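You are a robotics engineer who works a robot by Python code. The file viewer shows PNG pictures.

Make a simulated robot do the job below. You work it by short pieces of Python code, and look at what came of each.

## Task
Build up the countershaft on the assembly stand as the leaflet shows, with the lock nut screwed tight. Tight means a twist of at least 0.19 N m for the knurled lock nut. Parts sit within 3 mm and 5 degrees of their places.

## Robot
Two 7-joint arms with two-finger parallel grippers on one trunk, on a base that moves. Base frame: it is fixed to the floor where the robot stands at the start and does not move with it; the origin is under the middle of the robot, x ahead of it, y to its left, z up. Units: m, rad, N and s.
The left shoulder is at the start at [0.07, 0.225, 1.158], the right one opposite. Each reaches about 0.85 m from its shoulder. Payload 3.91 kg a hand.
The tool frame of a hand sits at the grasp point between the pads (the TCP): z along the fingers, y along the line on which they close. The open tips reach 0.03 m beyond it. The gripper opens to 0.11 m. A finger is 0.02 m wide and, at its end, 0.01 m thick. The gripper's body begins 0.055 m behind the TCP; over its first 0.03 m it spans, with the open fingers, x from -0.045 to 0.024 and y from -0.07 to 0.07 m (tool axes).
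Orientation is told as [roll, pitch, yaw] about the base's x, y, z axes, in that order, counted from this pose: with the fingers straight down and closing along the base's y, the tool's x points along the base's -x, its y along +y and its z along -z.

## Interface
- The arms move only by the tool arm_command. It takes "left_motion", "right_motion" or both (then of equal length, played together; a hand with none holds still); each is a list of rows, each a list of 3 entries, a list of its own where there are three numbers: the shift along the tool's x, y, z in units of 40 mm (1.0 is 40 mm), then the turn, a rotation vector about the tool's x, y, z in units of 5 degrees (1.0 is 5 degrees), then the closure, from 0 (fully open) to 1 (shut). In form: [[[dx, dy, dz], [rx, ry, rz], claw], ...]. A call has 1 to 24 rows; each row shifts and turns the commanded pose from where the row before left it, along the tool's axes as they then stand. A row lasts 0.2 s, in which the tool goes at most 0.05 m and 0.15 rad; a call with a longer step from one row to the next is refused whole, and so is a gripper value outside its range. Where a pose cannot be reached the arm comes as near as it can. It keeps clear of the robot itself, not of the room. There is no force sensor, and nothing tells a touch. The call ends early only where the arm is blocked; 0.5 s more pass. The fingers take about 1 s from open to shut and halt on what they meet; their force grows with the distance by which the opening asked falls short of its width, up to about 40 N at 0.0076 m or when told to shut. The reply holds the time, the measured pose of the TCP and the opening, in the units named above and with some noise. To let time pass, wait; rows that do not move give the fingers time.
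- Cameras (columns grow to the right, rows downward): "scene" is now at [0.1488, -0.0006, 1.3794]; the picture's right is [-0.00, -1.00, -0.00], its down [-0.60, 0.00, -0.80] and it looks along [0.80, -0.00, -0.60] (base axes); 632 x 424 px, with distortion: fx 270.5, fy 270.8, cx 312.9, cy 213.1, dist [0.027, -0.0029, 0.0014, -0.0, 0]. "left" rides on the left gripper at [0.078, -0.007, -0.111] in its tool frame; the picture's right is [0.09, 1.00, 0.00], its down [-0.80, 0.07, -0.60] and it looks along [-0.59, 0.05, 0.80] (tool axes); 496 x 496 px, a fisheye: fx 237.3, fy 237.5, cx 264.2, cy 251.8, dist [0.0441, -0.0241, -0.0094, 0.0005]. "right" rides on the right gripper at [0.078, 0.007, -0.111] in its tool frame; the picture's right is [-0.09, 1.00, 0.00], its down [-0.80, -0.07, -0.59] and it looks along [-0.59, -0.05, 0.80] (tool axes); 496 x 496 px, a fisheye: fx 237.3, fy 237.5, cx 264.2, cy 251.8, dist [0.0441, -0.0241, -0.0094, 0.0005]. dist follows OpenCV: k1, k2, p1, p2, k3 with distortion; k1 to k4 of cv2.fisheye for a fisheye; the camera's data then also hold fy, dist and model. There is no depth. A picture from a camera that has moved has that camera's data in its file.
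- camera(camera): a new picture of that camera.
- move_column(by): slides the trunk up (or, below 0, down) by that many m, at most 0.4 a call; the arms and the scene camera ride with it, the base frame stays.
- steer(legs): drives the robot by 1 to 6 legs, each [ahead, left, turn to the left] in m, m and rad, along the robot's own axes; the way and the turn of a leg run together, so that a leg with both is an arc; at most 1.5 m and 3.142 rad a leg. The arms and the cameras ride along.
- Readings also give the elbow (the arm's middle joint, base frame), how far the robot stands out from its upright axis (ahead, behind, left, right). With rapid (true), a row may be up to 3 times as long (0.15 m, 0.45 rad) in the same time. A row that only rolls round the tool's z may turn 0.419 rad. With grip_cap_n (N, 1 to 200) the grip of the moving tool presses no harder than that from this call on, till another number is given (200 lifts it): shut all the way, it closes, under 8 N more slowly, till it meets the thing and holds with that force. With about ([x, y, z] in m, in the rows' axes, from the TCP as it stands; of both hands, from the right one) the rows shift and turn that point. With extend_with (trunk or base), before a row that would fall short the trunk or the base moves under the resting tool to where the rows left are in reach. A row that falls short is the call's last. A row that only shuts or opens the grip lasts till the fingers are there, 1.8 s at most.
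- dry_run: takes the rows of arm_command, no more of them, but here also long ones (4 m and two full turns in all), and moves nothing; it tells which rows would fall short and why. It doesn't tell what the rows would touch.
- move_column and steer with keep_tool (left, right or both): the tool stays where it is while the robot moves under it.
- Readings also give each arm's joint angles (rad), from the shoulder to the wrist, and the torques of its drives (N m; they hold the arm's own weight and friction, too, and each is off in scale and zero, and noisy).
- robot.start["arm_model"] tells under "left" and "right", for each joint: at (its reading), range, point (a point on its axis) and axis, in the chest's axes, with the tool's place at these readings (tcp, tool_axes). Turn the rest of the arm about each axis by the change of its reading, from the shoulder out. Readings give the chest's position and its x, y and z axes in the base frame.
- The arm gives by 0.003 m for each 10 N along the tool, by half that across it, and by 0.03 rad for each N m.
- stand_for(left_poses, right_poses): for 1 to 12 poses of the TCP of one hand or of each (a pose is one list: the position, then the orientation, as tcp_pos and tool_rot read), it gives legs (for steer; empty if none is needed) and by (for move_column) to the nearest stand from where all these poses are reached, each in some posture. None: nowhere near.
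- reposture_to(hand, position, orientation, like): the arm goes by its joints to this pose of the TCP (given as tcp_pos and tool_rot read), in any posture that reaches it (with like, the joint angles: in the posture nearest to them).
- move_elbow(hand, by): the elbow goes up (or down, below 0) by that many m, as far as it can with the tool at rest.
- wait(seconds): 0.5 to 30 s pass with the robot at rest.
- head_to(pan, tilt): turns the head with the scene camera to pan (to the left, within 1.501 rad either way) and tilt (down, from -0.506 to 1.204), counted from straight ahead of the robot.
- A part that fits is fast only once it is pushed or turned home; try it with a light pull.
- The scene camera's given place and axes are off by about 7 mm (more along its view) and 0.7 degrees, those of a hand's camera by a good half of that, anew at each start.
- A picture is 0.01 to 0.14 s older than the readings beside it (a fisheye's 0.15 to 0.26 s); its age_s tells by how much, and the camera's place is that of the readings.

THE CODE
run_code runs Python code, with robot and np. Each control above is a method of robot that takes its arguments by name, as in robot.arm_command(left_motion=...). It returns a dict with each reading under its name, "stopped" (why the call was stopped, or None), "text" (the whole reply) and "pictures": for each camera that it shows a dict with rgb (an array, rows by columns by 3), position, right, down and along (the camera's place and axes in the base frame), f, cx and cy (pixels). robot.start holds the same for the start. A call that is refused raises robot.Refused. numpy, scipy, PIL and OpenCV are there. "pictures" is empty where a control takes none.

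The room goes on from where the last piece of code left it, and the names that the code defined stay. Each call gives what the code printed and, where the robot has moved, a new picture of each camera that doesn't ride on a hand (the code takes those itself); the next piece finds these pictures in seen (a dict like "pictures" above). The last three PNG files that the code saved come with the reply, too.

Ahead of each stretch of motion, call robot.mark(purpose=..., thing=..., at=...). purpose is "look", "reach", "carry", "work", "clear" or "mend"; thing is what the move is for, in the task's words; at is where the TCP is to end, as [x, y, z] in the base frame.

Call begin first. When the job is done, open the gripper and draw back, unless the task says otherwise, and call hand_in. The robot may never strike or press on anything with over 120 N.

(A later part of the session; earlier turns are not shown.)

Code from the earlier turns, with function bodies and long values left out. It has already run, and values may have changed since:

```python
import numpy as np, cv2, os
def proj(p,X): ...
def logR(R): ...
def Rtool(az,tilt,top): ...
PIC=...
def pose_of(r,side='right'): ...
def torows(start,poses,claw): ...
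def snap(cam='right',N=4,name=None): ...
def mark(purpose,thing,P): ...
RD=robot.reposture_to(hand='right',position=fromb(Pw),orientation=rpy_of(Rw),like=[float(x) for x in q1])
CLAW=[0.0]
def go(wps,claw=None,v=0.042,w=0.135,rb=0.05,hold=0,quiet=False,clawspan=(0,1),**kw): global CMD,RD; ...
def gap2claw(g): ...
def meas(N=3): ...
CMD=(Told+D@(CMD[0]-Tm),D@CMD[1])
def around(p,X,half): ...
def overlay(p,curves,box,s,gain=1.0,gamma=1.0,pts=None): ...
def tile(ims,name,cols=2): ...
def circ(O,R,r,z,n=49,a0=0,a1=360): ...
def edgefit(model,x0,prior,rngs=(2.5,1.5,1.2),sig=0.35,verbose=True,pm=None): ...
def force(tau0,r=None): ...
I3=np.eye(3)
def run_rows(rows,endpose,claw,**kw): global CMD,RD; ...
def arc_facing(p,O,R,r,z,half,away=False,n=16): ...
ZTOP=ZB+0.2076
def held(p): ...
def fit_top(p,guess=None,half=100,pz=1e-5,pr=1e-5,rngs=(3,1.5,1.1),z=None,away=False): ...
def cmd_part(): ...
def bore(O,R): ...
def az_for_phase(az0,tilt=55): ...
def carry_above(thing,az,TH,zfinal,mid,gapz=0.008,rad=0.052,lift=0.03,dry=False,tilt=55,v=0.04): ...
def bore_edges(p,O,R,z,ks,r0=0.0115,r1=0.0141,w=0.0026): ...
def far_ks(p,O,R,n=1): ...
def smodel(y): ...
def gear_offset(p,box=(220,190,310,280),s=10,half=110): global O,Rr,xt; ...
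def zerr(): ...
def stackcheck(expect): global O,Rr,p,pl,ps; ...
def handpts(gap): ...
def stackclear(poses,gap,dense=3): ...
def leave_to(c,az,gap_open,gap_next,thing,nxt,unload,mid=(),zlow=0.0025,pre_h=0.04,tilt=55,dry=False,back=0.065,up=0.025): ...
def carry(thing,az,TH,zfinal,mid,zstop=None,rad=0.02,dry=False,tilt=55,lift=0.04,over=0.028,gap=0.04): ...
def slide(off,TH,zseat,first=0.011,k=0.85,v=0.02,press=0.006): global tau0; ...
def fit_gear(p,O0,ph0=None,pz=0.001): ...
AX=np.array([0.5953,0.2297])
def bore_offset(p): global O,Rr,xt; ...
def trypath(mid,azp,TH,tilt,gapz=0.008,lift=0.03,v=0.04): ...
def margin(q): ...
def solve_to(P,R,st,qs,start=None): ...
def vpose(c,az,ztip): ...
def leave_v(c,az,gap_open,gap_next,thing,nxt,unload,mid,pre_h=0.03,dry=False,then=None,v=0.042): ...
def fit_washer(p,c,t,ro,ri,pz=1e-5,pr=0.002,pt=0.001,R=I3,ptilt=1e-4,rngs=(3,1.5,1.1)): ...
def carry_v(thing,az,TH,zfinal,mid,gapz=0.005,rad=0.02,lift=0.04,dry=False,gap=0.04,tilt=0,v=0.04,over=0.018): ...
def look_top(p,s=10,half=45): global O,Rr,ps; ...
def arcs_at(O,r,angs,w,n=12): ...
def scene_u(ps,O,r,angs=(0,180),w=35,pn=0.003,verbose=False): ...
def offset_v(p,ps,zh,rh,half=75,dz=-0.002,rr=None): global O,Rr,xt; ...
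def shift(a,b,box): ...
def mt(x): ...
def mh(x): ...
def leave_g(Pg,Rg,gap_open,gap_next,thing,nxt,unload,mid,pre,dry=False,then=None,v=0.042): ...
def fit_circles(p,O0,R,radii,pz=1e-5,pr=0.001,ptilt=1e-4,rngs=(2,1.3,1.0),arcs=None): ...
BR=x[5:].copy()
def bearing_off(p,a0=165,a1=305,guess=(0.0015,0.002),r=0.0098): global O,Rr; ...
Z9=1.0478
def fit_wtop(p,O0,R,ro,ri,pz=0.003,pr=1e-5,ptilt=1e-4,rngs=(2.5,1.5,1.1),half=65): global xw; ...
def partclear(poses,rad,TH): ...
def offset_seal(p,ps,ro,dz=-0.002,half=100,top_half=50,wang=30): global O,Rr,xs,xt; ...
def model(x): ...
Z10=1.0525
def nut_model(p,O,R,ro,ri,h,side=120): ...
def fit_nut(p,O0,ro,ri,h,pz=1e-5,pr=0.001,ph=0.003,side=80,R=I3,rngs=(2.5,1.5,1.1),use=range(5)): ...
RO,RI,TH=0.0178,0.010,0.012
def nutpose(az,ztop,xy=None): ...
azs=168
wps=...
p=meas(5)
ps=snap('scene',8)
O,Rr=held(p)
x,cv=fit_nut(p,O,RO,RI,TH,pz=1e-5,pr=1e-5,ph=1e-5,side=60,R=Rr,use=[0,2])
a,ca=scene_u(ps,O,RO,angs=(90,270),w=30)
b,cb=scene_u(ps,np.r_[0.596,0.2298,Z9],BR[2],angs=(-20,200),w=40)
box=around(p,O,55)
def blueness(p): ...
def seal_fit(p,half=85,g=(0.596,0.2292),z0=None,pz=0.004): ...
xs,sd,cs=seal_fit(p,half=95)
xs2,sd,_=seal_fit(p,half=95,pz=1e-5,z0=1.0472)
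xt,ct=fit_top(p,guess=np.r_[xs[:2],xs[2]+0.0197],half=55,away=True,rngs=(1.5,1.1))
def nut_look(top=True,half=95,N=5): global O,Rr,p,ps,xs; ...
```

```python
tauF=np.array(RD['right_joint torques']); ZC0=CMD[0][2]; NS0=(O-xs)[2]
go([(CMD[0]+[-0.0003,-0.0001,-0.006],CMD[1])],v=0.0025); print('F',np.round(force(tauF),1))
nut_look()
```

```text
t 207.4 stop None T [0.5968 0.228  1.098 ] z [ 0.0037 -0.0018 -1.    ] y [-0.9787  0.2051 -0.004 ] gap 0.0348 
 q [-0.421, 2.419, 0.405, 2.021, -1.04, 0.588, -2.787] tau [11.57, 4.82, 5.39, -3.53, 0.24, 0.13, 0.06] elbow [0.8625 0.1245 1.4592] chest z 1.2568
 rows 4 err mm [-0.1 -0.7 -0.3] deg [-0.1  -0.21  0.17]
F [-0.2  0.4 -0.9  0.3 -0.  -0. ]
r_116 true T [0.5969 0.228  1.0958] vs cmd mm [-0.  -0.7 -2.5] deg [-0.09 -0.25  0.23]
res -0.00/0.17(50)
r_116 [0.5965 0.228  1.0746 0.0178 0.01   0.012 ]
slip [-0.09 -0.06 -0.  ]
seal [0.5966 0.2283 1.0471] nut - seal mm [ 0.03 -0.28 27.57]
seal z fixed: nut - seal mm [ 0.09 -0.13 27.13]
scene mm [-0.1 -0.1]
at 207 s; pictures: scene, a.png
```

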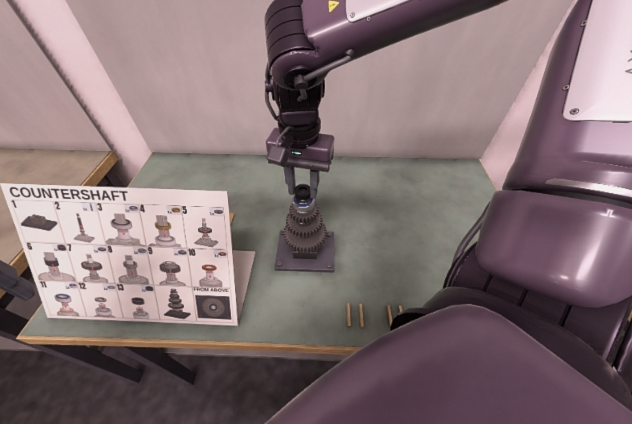

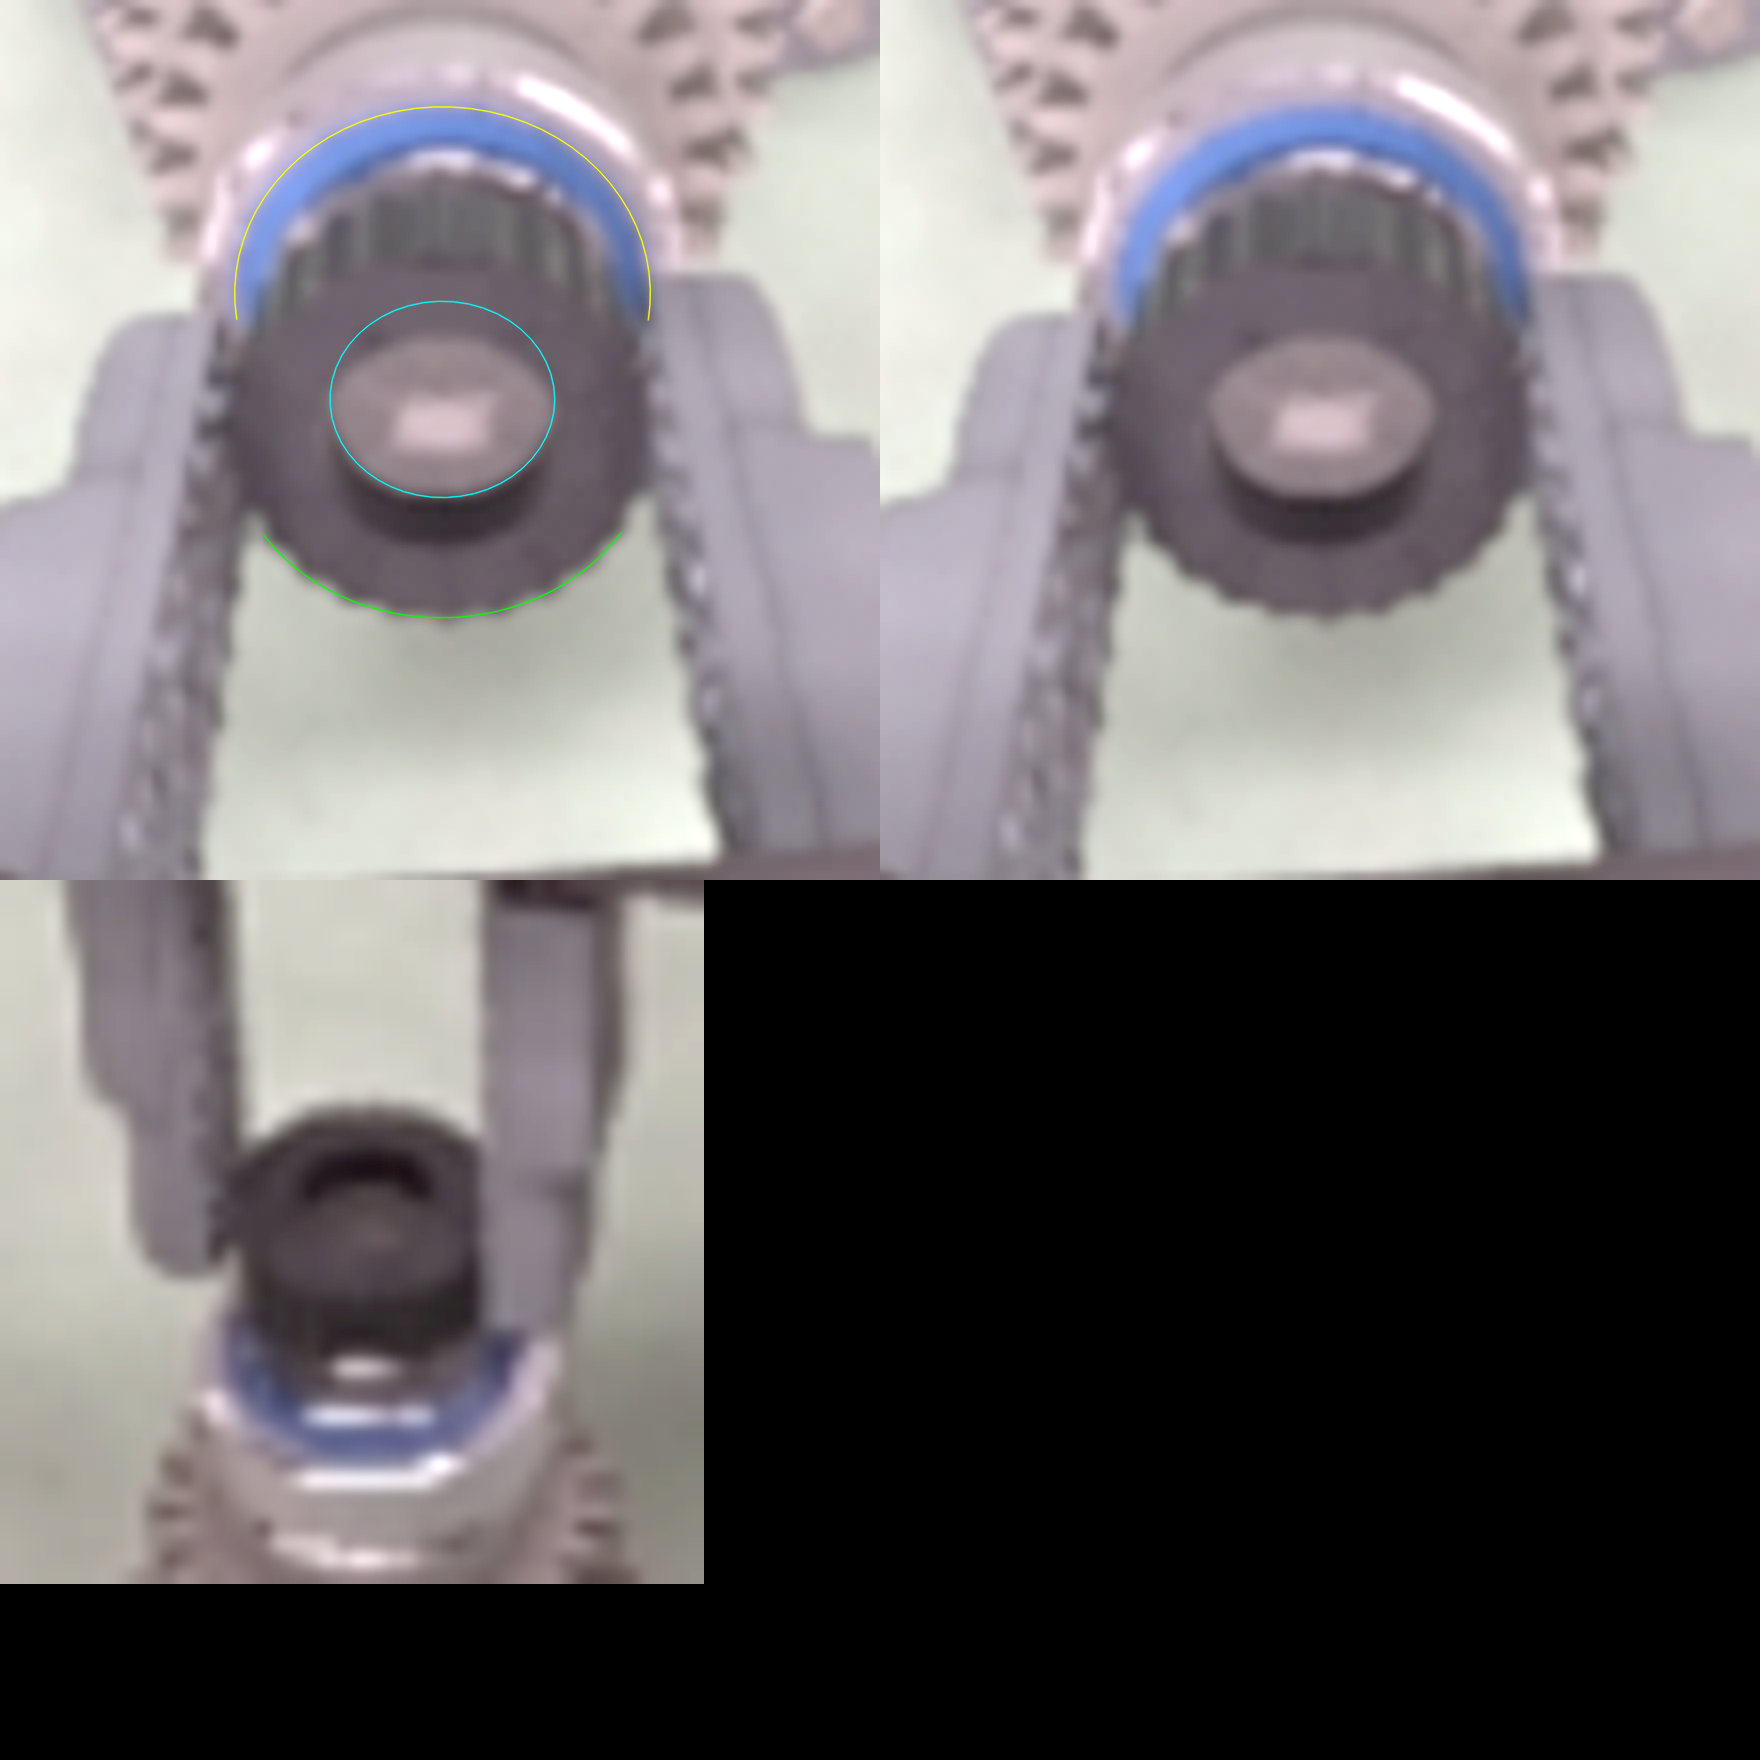

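```python
def nut_h(N=4,fitnut=True,show=True,half=70):
    """height of the nut's top above the blue seal, from the concentric circles"""
    global p,O,Rr,hN,hT
    p=meas(N); O,Rr=held(p); T,R=p['tool']; ex,ey=R[:,0],R[:,1]
    def mn(x): Q=O+ey*x[0]+ex*x[2]+np.array([0,0,x[1]]); m=nut_model(p,Q,Rr,RO,RI,TH,60); return [m[2],m[0]]
    x,sd=edgefit(mn,[0,0,0],[.001,.003,1e-5],rngs=(2.5,1.5,1.1),verbose=False); On=O+ey*x[0]+[0,0,x[1]]
    q=blueness(p)
    def ms(y,pp,pol): return [(pp,arc_facing(p,On+ey*y[0]-np.array([0,0,y[1]]),I3,BR[2],0,half,False,36),pol)]
    h0=On[2]-1.0475; c0=ms([0,h0],p,0)[0][1]; uv=proj(p,c0); t=np.gradient(uv,axis=0); out=np.sign(((uv-proj(p,On-[0,0,h0]))*np.c_[t[:,1],-t[:,0]]).sum(1).mean())
    y,sd=edgefit(lambda y:ms(y,q,-out),[0,h0],[.001,.005],rngs=(3,2),verbose=False); y,sd=edgefit(lambda y:ms(y,p,out),y,[.001,.005],rngs=(1.3,1.1),verbose=False)
    hN=y[1]; print('nut slip in hand (y,z) mm',np.round(x[:2]*1e3,2),'nut top above seal mm %.2f'%(hN*1e3),'side %.2f'%(y[0]*1e3),'| by arm %.1f'%(h0*1e3))
    if show:
        box=around(p,O,55); tile([overlay(p,[e[1] for e in mn(x)]+[ms(y,p,0)[0][1],circ(On-[0,0,hN-0.0197],I3,0.0098,0)],box,8,1.6,0.7),overlay(p,[],box,8,1.6,0.7)],'a.png')
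    return hN
nut_h(show=False)
go([(CMD[0]+[0,0,-0.005],CMD[1])],v=0.0025); print('F',np.round(force(tauF),1))
nut_h()
```

```text
r_118 true T [0.5969 0.228  1.0958] vs cmd mm [-0.  -0.7 -2.5] deg [-0.09 -0.25  0.23]
nut slip in hand (y,z) mm [ 0.09 -0.03] nut top above seal mm 26.82 side 0.00 | by arm 27.1
t 208.1 stop None T [0.5962 0.2288 1.095 ] z [ 0.0037 -0.0018 -1.    ] y [-0.9787  0.2051 -0.004 ] gap 0.0348 
 q [-0.428, 2.421, 0.405, 2.019, -1.037, 0.585, -2.786] tau [9.54, 4.93, 4.78, -2.76, 0.56, 0.07, 0.04] elbow [0.8601 0.1233 1.4611] chest z 1.2569
 rows 3 err mm [-0.7  0.1  1.7] deg [-0.1  -0.21  0.17]
F [ 1.9  0.2  4.6  0.3  0.2 -0. ]
r_119 true T [0.5966 0.2296 1.0942] vs cmd mm [-0.3  0.9  0.9] deg [-0.04 -0.29  0.13]
nut slip in hand (y,z) mm [ 0.01 -0.12] nut top above seal mm 25.91 side -0.12 | by arm 25.4
at 208 s; pictures: scene, a.png
```

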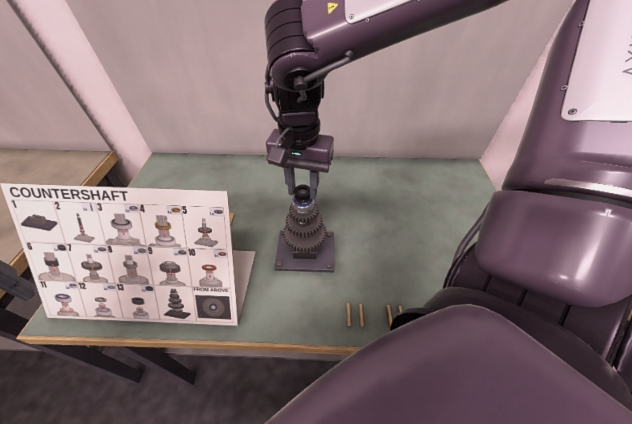

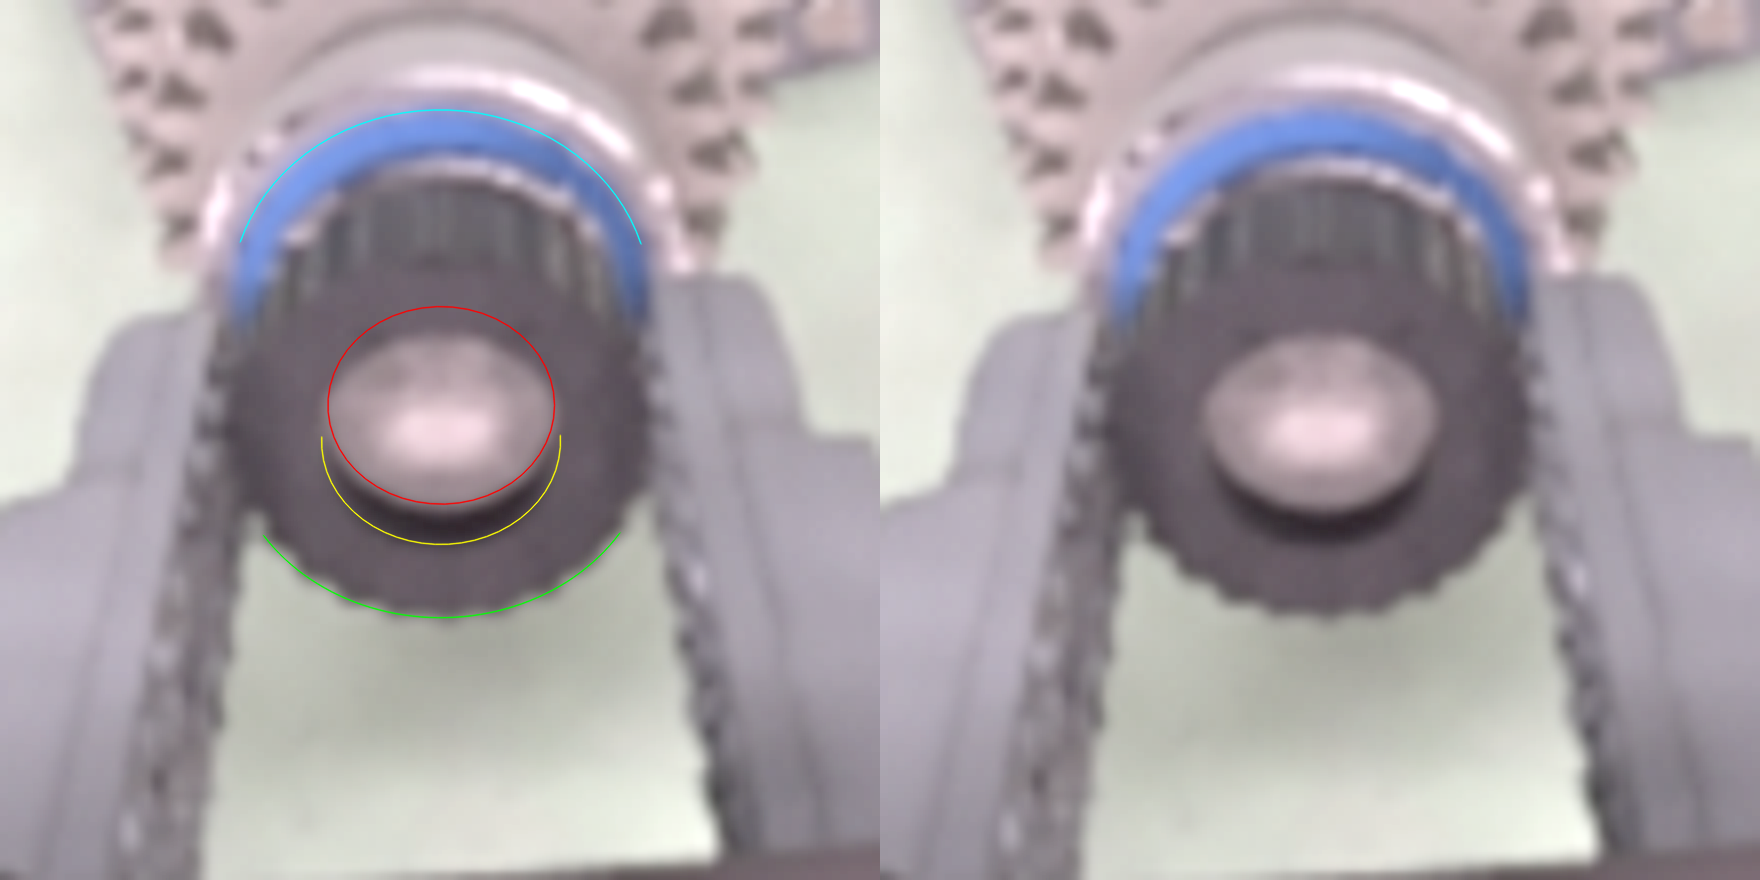

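```python
AZ=[168.0]
def turn(daz,dz=0.0,dxy=(0,0),step=20.0,claw=None,pre=[],post=[],ease=True,**kw):
    """roll about the vertical tool axis by daz degrees (negative = clockwise from above) while sinking by dz"""
    N=int(np.ceil(abs(daz)/step+(1 if ease else 0))); st=np.ones(N)
    if ease and N>2: st[0]=st[-1]=0.5
    f=np.cumsum(st)/st.sum(); poses=[(CMD[0]+np.r_[dxy,-dz]*a,Rtool(AZ[0]+daz*a,0,1)) for a in f]
    c=CLAW[0] if claw is None else claw
    rows=torows(CMD,poses,c)
    for r in rows: r[1][0]=r[1][1]=0.0
    rows=pre+rows+post
    ok=run_rows(rows,poses[-1],rows[-1][2],**kw); AZ[0]+=daz
    if not ok: print('stopped; az now',np.degrees(np.arctan2(-CMD[1][0,0],CMD[1][1,0])))
    return ok
print(np.degrees(logR(CMD[1]@Rtool(168,0,1).T)))
mark('work','lock nut',nutpose(0,Z10+TH)[0])
try: turn(-160,dz=0.0008)
except robot.Refused as e: print('refused',e)
print('F',np.round(force(tauF),1),'tau7',RD['right_joint torques'][6]); nut_h()
```

```text
[0. 0. 0.]
t 210.3 stop None T [0.5967 0.2276 1.0958] z [-0.0004  0.003  -1.    ] y [0.9891 0.1475 0.    ] gap 0.0348 
 q [-0.565, 2.26, 0.634, 1.998, -1.264, 0.483, -0.066] tau [10.01, 4.71, 5.31, -1.67, 0.09, 0.03, 0.13] elbow [0.8791 0.1526 1.4201] chest z 1.2572
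 rows 9 err mm [-0.2 -1.1  3.3] deg [0.17 0.02 0.48]
F [-0.   4.5  2.7 -0.5  0.   0.1] tau7 0.13
r_120 true T [0.5964 0.2296 1.0936] vs cmd mm [-0.5  0.9  1.2] deg [0.12 0.19 0.48]
nut slip in hand (y,z) mm [-0.1   0.17] nut top above seal mm 25.53 side -0.02 | by arm 25.1
at 210 s; pictures: scene, a.png
```

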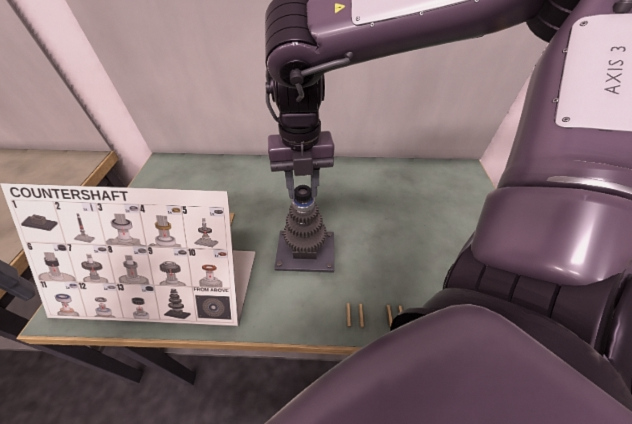

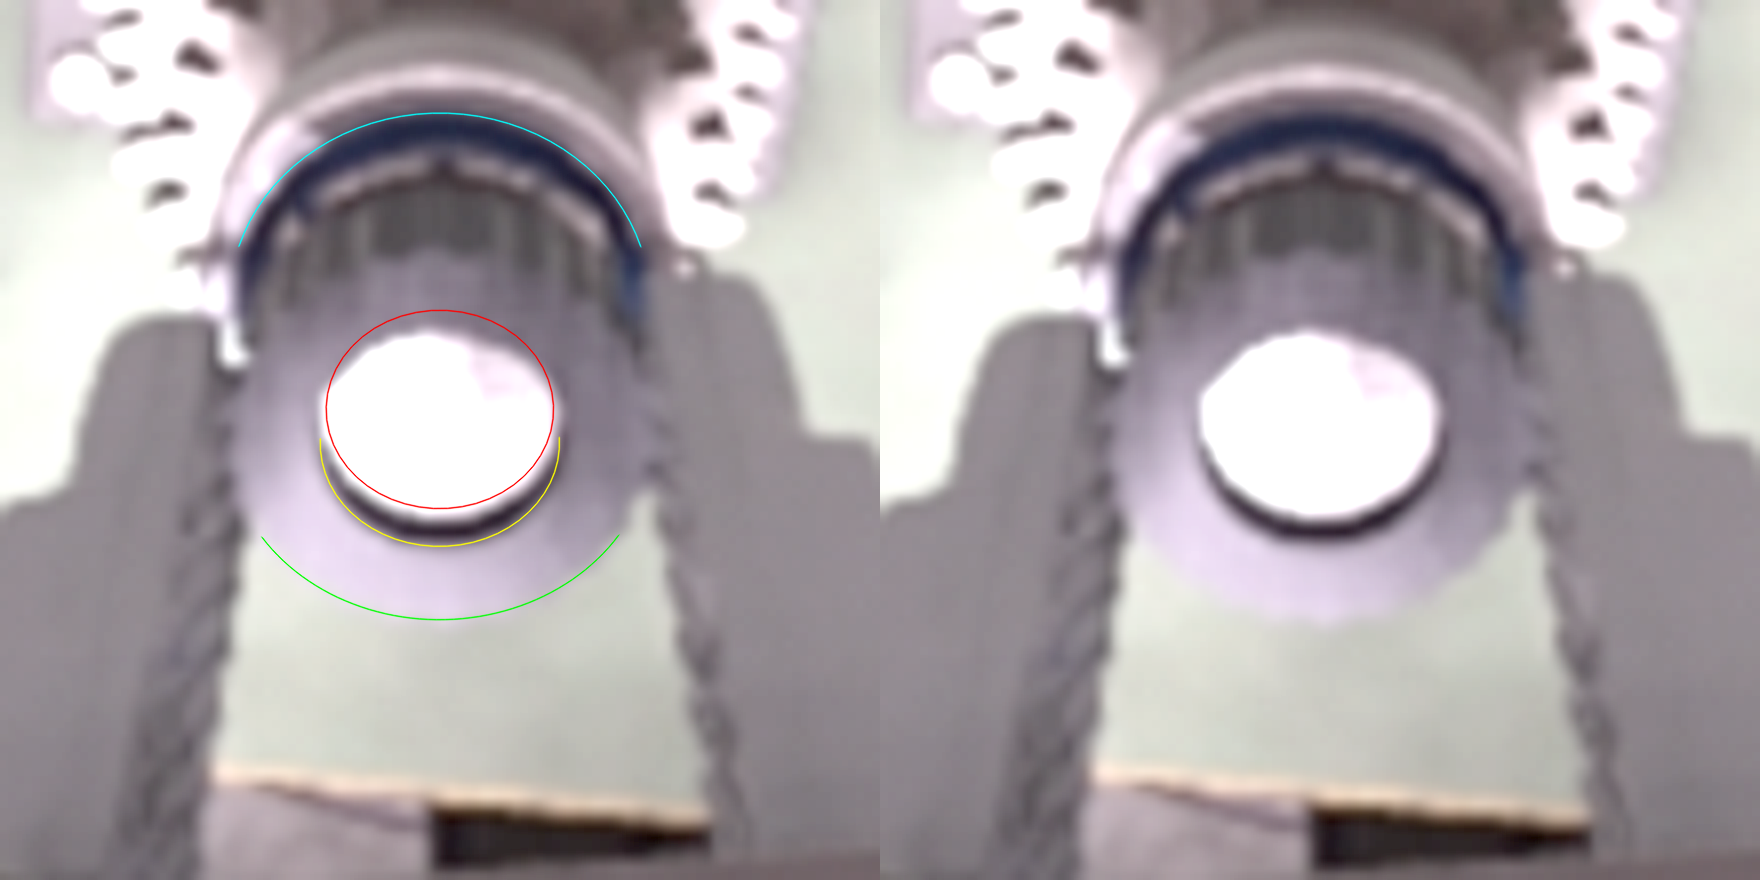

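```python
turn(-168,dz=0.0007,dxy=(0,0.0004))
print('F',np.round(force(tauF),1),'tau7',RD['right_joint torques'][6]); nut_h()
```

```text
t 212.7 stop None T [0.5956 0.2274 1.0944] z [ 0.0015  0.0016 -1.    ] y [-0.9378 -0.3471 -0.002 ] gap 0.0348 
 q [-0.592, 2.248, 0.667, 1.986, -1.29, 0.476, 2.857] tau [10.73, 4.74, 5.77, -1.59, 0.36, 0.02, 0.11] elbow [0.8752 0.1559 1.4128] chest z 1.2564
 rows 10 err mm [-1.3 -1.7  2.6] deg [ 0.09 -0.09  0.31]
F [ 0.4  5.3  1.7 -0.6 -0.1  0. ] tau7 0.11
r_121 true T [0.5962 0.2279 1.0934] vs cmd mm [-0.7 -1.2  1.7] deg [ 0.05 -0.13  0.37]
nut slip in hand (y,z) mm [ 0.  -0.1] nut top above seal mm 24.73 side -0.10 | by arm 24.7
at 213 s; pictures: scene, a.png
```

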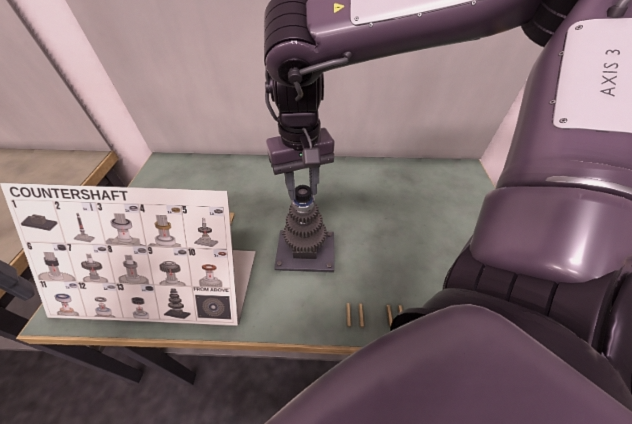

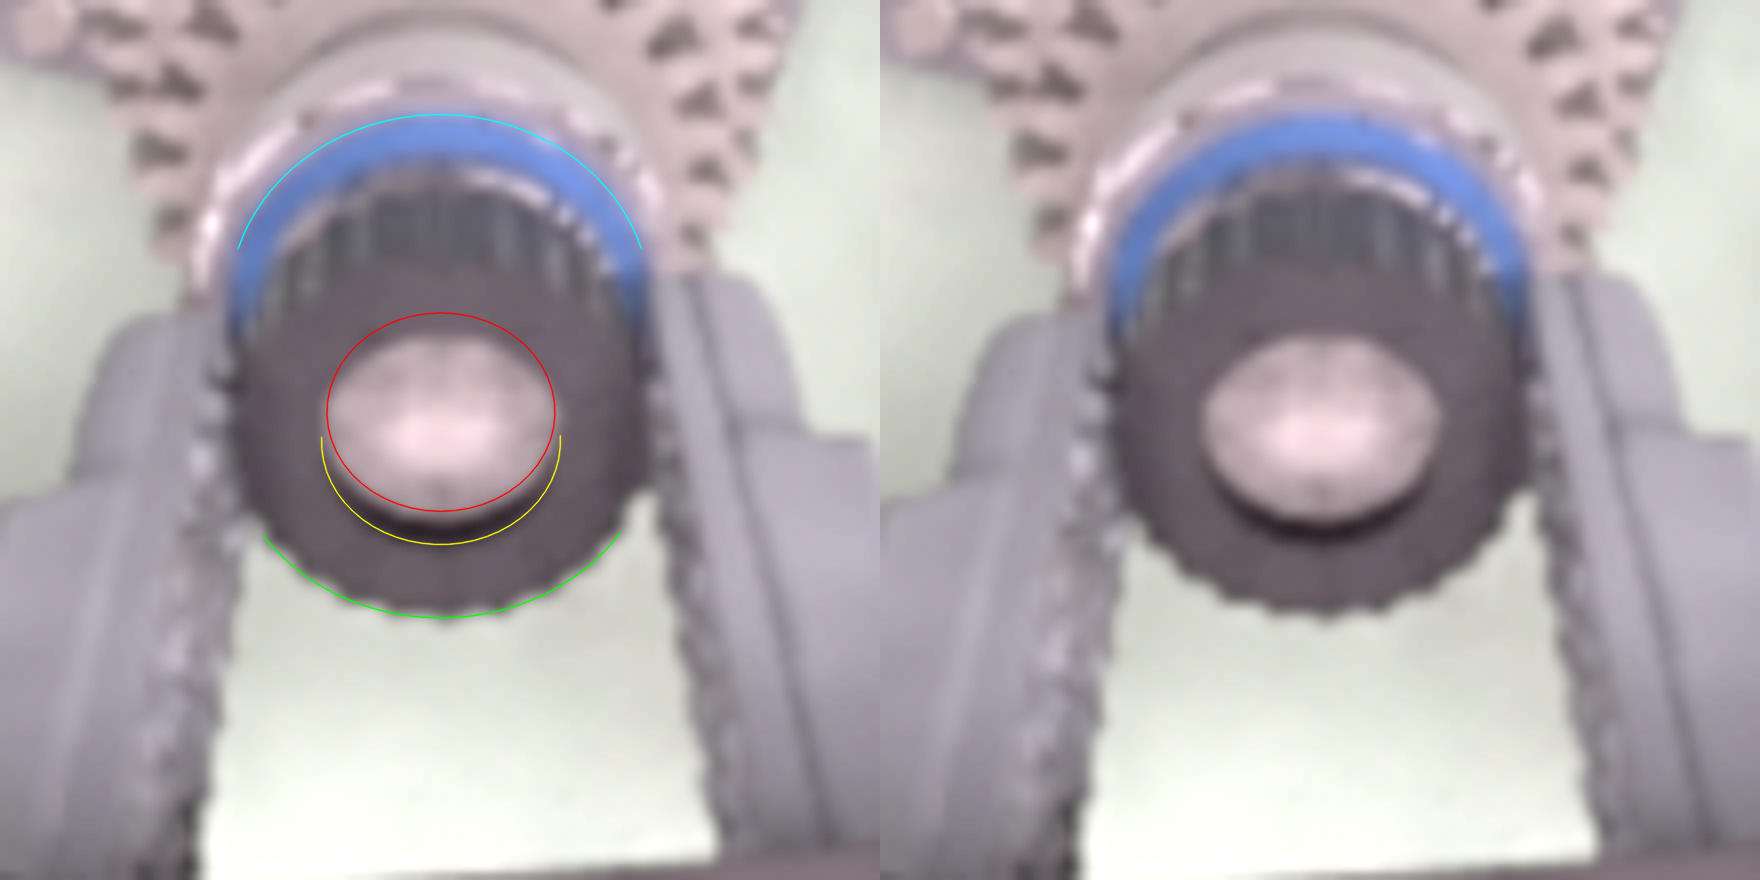

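```python
PITCH=0.0015; Z0=[[0,0,0],[0,0,0]]; LOG=[]
def regrip(lift=0.0,daz=None):
    daz=168-AZ[0] if daz is None else daz; c=gap2claw(0.046)
    return turn(daz,dz=-lift,step=23,claw=c,pre=[Z0+[c]],post=[Z0+[1.0]])
def stroke(d=328,step=21,show=True):
    ok=turn(-d,dz=PITCH*d/360,step=step); t7=RD['right_joint torques'][6]; yaw=np.degrees(logR(pose_of(RD)[1]@CMD[1].T))[2]
    print('F',np.round(force(tauF),1),'tau7',t7,'yaw lag %.2f'%yaw); h=nut_h(show=show); LOG.append((d,t7,round(yaw,2),round(h*1e3,2))); return ok,t7,h
if regrip(lift=0.0015):
    nut_h(show=False); print('gap',RD['right_finger_gap'])
    if 0.033<RD['right_finger_gap']<0.037: stroke()
```

```text
t 217.9 stop None T [0.5959 0.2289 1.0942] z [ 0.0066 -0.0024 -1.    ] y [-0.9783  0.207  -0.007 ] gap 0.0347 
 q [-0.435, 2.414, 0.414, 2.019, -1.044, 0.581, -2.789] tau [10.56, 5.31, 5.43, -2.81, 0.31, 0.07, 0.14] elbow [0.8596 0.1256 1.4582] chest z 1.2564
 rows 18 err mm [-1.  -0.2  0.9] deg [-0.14 -0.38  0.05]
r_122 true T [0.5963 0.2285 1.0927] vs cmd mm [-0.6 -0.6 -0.5] deg [-0.24 -0.3   0.22]
nut slip in hand (y,z) mm [0.09 1.47] nut top above seal mm 23.39 side -0.22 | by arm 25.5
gap 0.0347
t 221.7 stop None T [0.5959 0.2283 1.0924] z [ 0.0022 -0.0003 -1.    ] y [-0.9402 -0.3405 -0.002 ] gap 0.0347 
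 q [-0.602, 2.241, 0.679, 1.986, -1.299, 0.469, 2.862] tau [10.95, 5.45, 6.05, -2.68, 0.26, -0.19, 0.12] elbow [0.8783 0.1576 1.4115] chest z 1.2576
 rows 17 err mm [-1.  -0.8  0.5] deg [-0.01 -0.13 -0.09]
F [ 1.6  2.8  0.3 -0.4  0.3  0. ] tau7 0.12 yaw lag -0.09
r_123 true T [0.5969 0.2284 1.0917] vs cmd mm [-0.  -0.7 -0.2] deg [-0.11 -0.13 -0.24]
nut slip in hand (y,z) mm [0.17 1.04] nut top above seal mm 21.53 side -0.14 | by arm 24.1
at 222 s; pictures: scene, a.png
```

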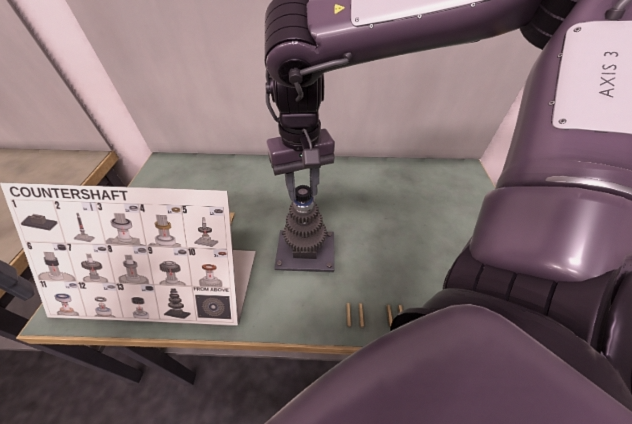

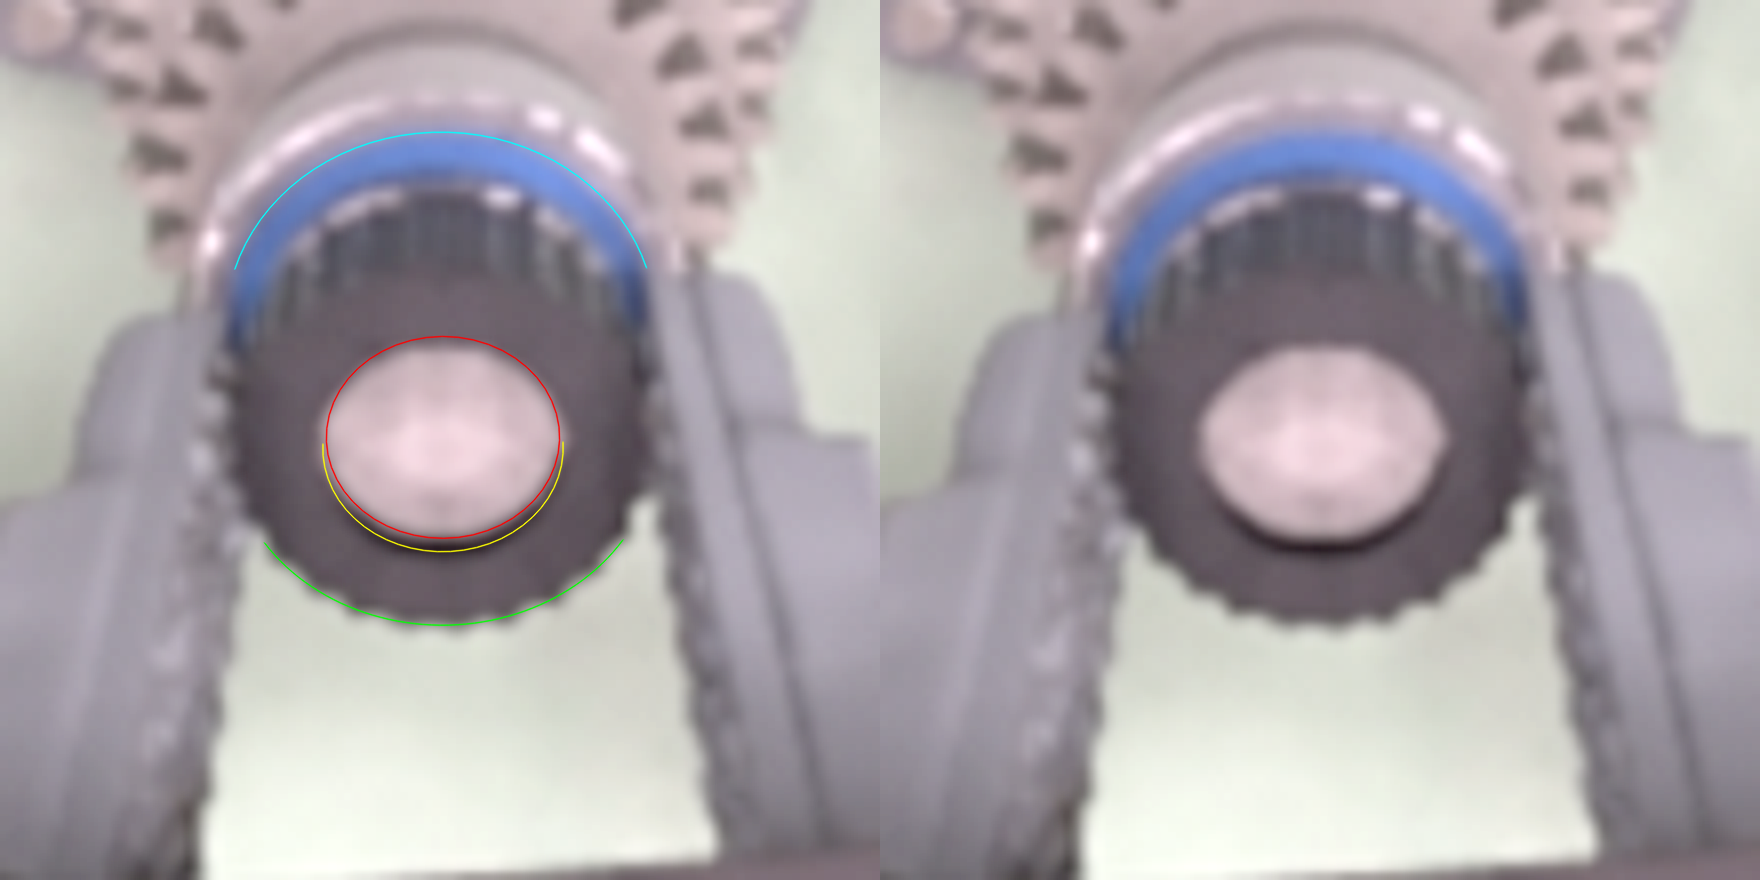

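```python
for i in range(2):
    if not regrip(): break
    if not 0.033<RD['right_finger_gap']<0.037: print('odd gap'); break
    ok,t7,h=stroke()
    if not ok or t7>0.25 or h<0.0178: break
print(LOG)
```

```text
t 227.1 stop None T [0.5954 0.2267 1.0921] z [ 0.0011 -0.0043 -1.    ] y [-0.9792  0.2031 -0.002 ] gap 0.0347 
 q [-0.436, 2.41, 0.407, 2.023, -1.037, 0.574, -2.787] tau [11.57, 5.49, 5.64, -4.09, 0.16, -0.2, 0.11] elbow [0.861  0.1269 1.4571] chest z 1.2575
 rows 18 err mm [-1.5 -2.4  0.2] deg [-0.25 -0.07  0.28]
t 230.9 stop None T [0.5965 0.229  1.0911] z [ 0.001  -0.0028 -1.    ] y [-0.9399 -0.3415  0.    ] gap 0.0347 
 q [-0.599, 2.243, 0.663, 1.991, -1.283, 0.466, 2.864] tau [12.99, 4.97, 6.37, -3.0, -0.02, -0.47, 0.11] elbow [0.8756 0.1559 1.4125] chest z 1.258
 rows 17 err mm [-0.4 -0.1  0.6] deg [-0.16 -0.06 -0.03]
F [-1.2  2.7 -3.4 -0.6 -0.1  0. ] tau7 0.11 yaw lag -0.03
r_124 true T [0.5973 0.2274 1.0892] vs cmd mm [ 0.4 -1.7 -1.3] deg [-0.14 -0.06  0.08]
nut slip in hand (y,z) mm [0.14 2.75] nut top above seal mm 19.59 side -0.17 | by arm 23.3
t 236.1 stop None T [0.5959 0.229  1.0913] z [ 0.0053  0.0009 -1.    ] y [-0.9785  0.2061 -0.005 ] gap 0.0344 
 q [-0.438, 2.414, 0.408, 2.025, -1.035, 0.569, -2.782] tau [11.6, 5.47, 5.63, -4.22, 0.1, -0.23, 0.11] elbow [0.8615 0.1243 1.4579] chest z 1.257
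 rows 18 err mm [-1.  -0.1  0.8] deg [ 0.05 -0.3   0.11]
t 239.9 stop None T [0.597  0.2279 1.0881] z [ 0.0026 -0.0012 -1.    ] y [-0.9382 -0.3461 -0.002 ] gap 0.0344 
 q [-0.599, 2.246, 0.663, 1.991, -1.281, 0.466, 2.862] tau [11.86, 5.05, 6.66, -3.24, 0.16, -0.39, 0.11] elbow [0.8789 0.1587 1.4122] chest z 1.2569
 rows 17 err mm [ 0.1 -1.2 -1.1] deg [-0.07 -0.15  0.25]
F [ 0.7  2.  -2.2 -0.4  0.1  0. ] tau7 0.11 yaw lag 0.25
r_125 true T [0.5968 0.2286 1.0881] vs cmd mm [-0.1 -0.5 -1.1] deg [ 0.02 -0.16  0.35]
nut slip in hand (y,z) mm [0.13 2.17] nut top above seal mm 19.02 side -0.07 | by arm 21.6
[(328, 0.12, np.float64(-0.09), np.float64(21.53)), (328, 0.11, np.float64(-0.03), np.float64(19.59)), (328, 0.11, np.float64(0.25), np.float64(19.02))]
at 240 s; pictures: scene, a.png
```

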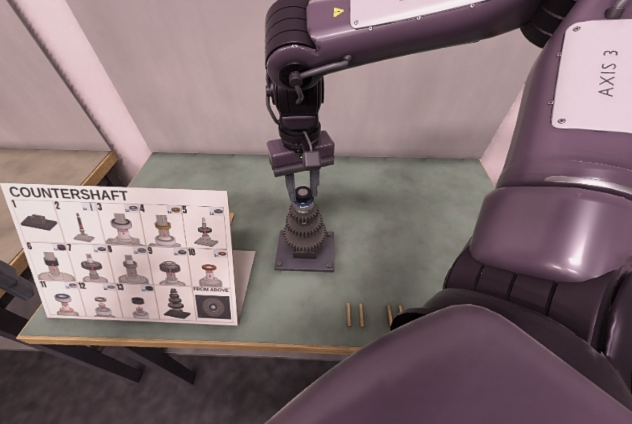

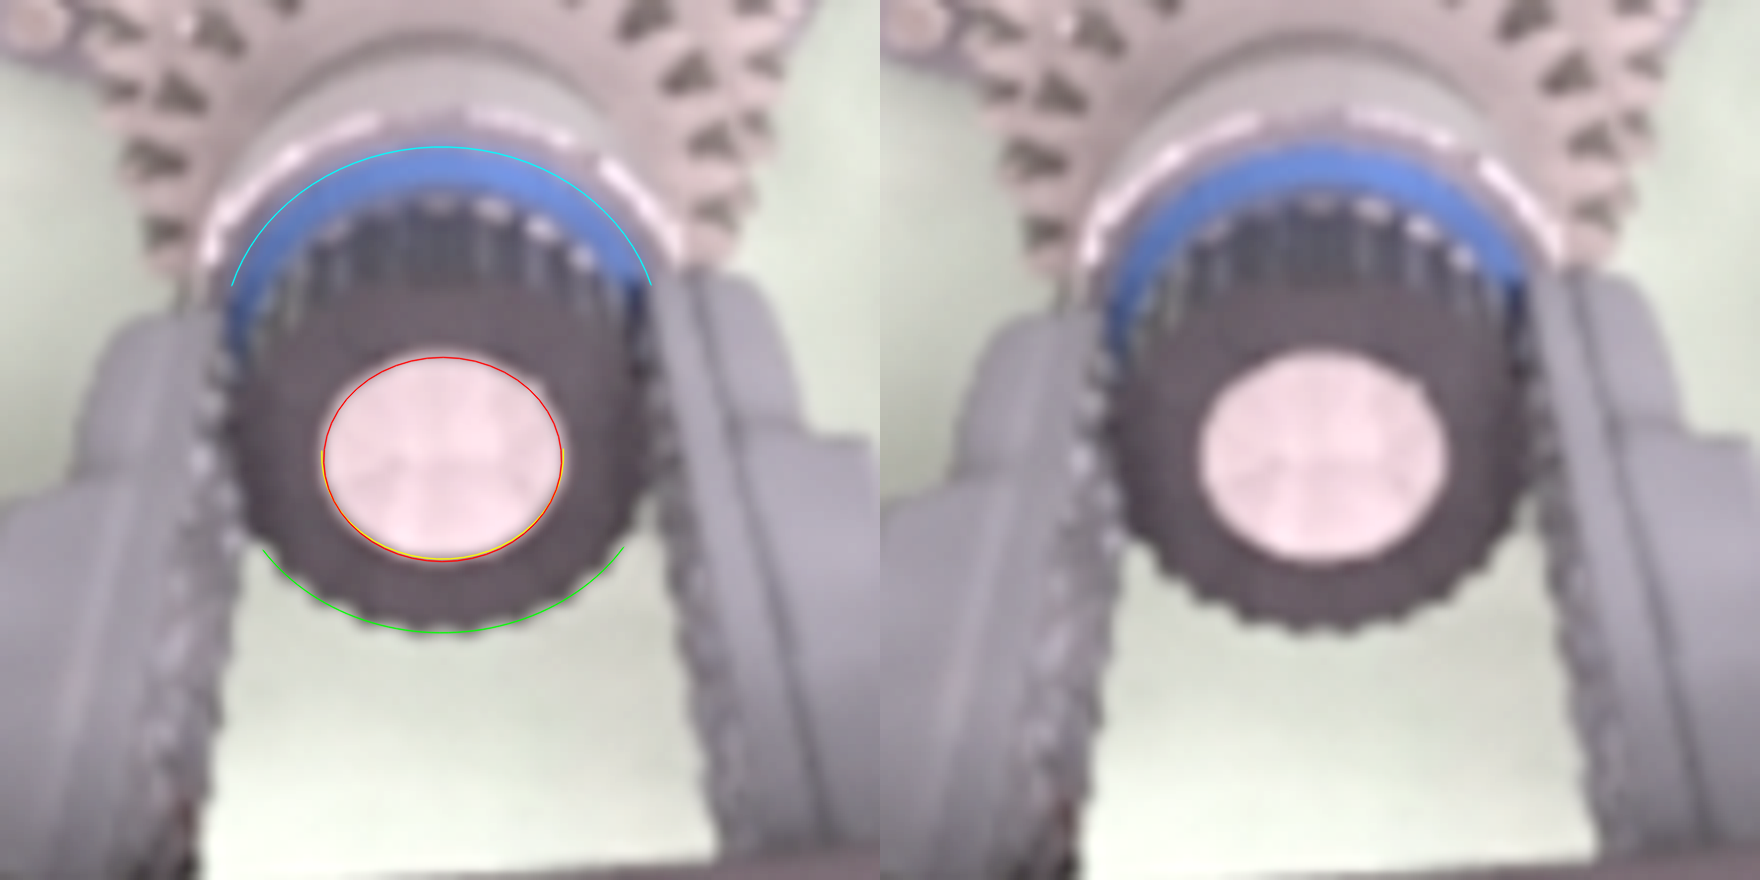

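```python
def regrip(lift=0.0,daz=None,dxy=(0,0)):
    daz=168-AZ[0] if daz is None else daz; c=gap2claw(0.046)
    return turn(daz,dz=-lift,dxy=dxy,step=23,claw=c,pre=[Z0+[c]],post=[Z0+[1.0]])
if regrip(lift=0.0005,dxy=(-0.0002,0.0009)) and 0.033<RD['right_finger_gap']<0.037:
    nut_h(show=False); stroke()
print(LOG)
```

```text
t 245.3 stop None T [0.5964 0.2291 1.089 ] z [-0.0014 -0.0018 -1.    ] y [-0.9785  0.2061  0.001 ] gap 0.0345 
 q [-0.469, 2.37, 0.454, 2.014, -1.086, 0.545, -2.805] tau [11.62, 5.62, 5.88, -3.86, 0.37, -0.27, 0.04] elbow [0.8648 0.1378 1.4459] chest z 1.2573
 rows 18 err mm [-0.3 -0.9 -0.7] deg [-0.1   0.08  0.11]
r_126 true T [0.5967 0.2297 1.0874] vs cmd mm [ 0.  -0.3 -2.2] deg [-0.15 -0.1   0.1 ]
nut slip in hand (y,z) mm [0.08 0.97] nut top above seal mm 21.21 side -0.17 | by arm 19.7
t 249.1 stop None T [0.596  0.2291 1.0866] z [-0.0027 -0.0042 -1.    ] y [-0.9382 -0.3461  0.004 ] gap 0.0345 
 q [-0.6, 2.244, 0.654, 1.988, -1.272, 0.466, 2.857] tau [12.09, 5.12, 6.4, -3.29, -0.11, -0.5, 0.11] elbow [0.8785 0.1557 1.4124] chest z 1.2573
 rows 17 err mm [-0.7 -0.9 -1.7] deg [-0.24  0.16  0.25]
F [-0.4  1.7 -2.6 -0.5  0.1  0. ] tau7 0.11 yaw lag 0.25
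r_127 true T [0.5961 0.2295 1.087 ] vs cmd mm [-0.6 -0.5 -1.2] deg [-0.28  0.02  0.29]
nut slip in hand (y,z) mm [0.09 1.25] nut top above seal mm 19.74 side 0.03 | by arm 19.6
[(328, 0.12, np.float64(-0.09), np.float64(21.53)), (328, 0.11, np.float64(-0.03), np.float64(19.59)), (328, 0.11, np.float64(0.25), np.float64(19.02)), (328, 0.11, np.float64(0.25), np.float64(19.74))]
at 249 s; pictures: scene, a.png
```

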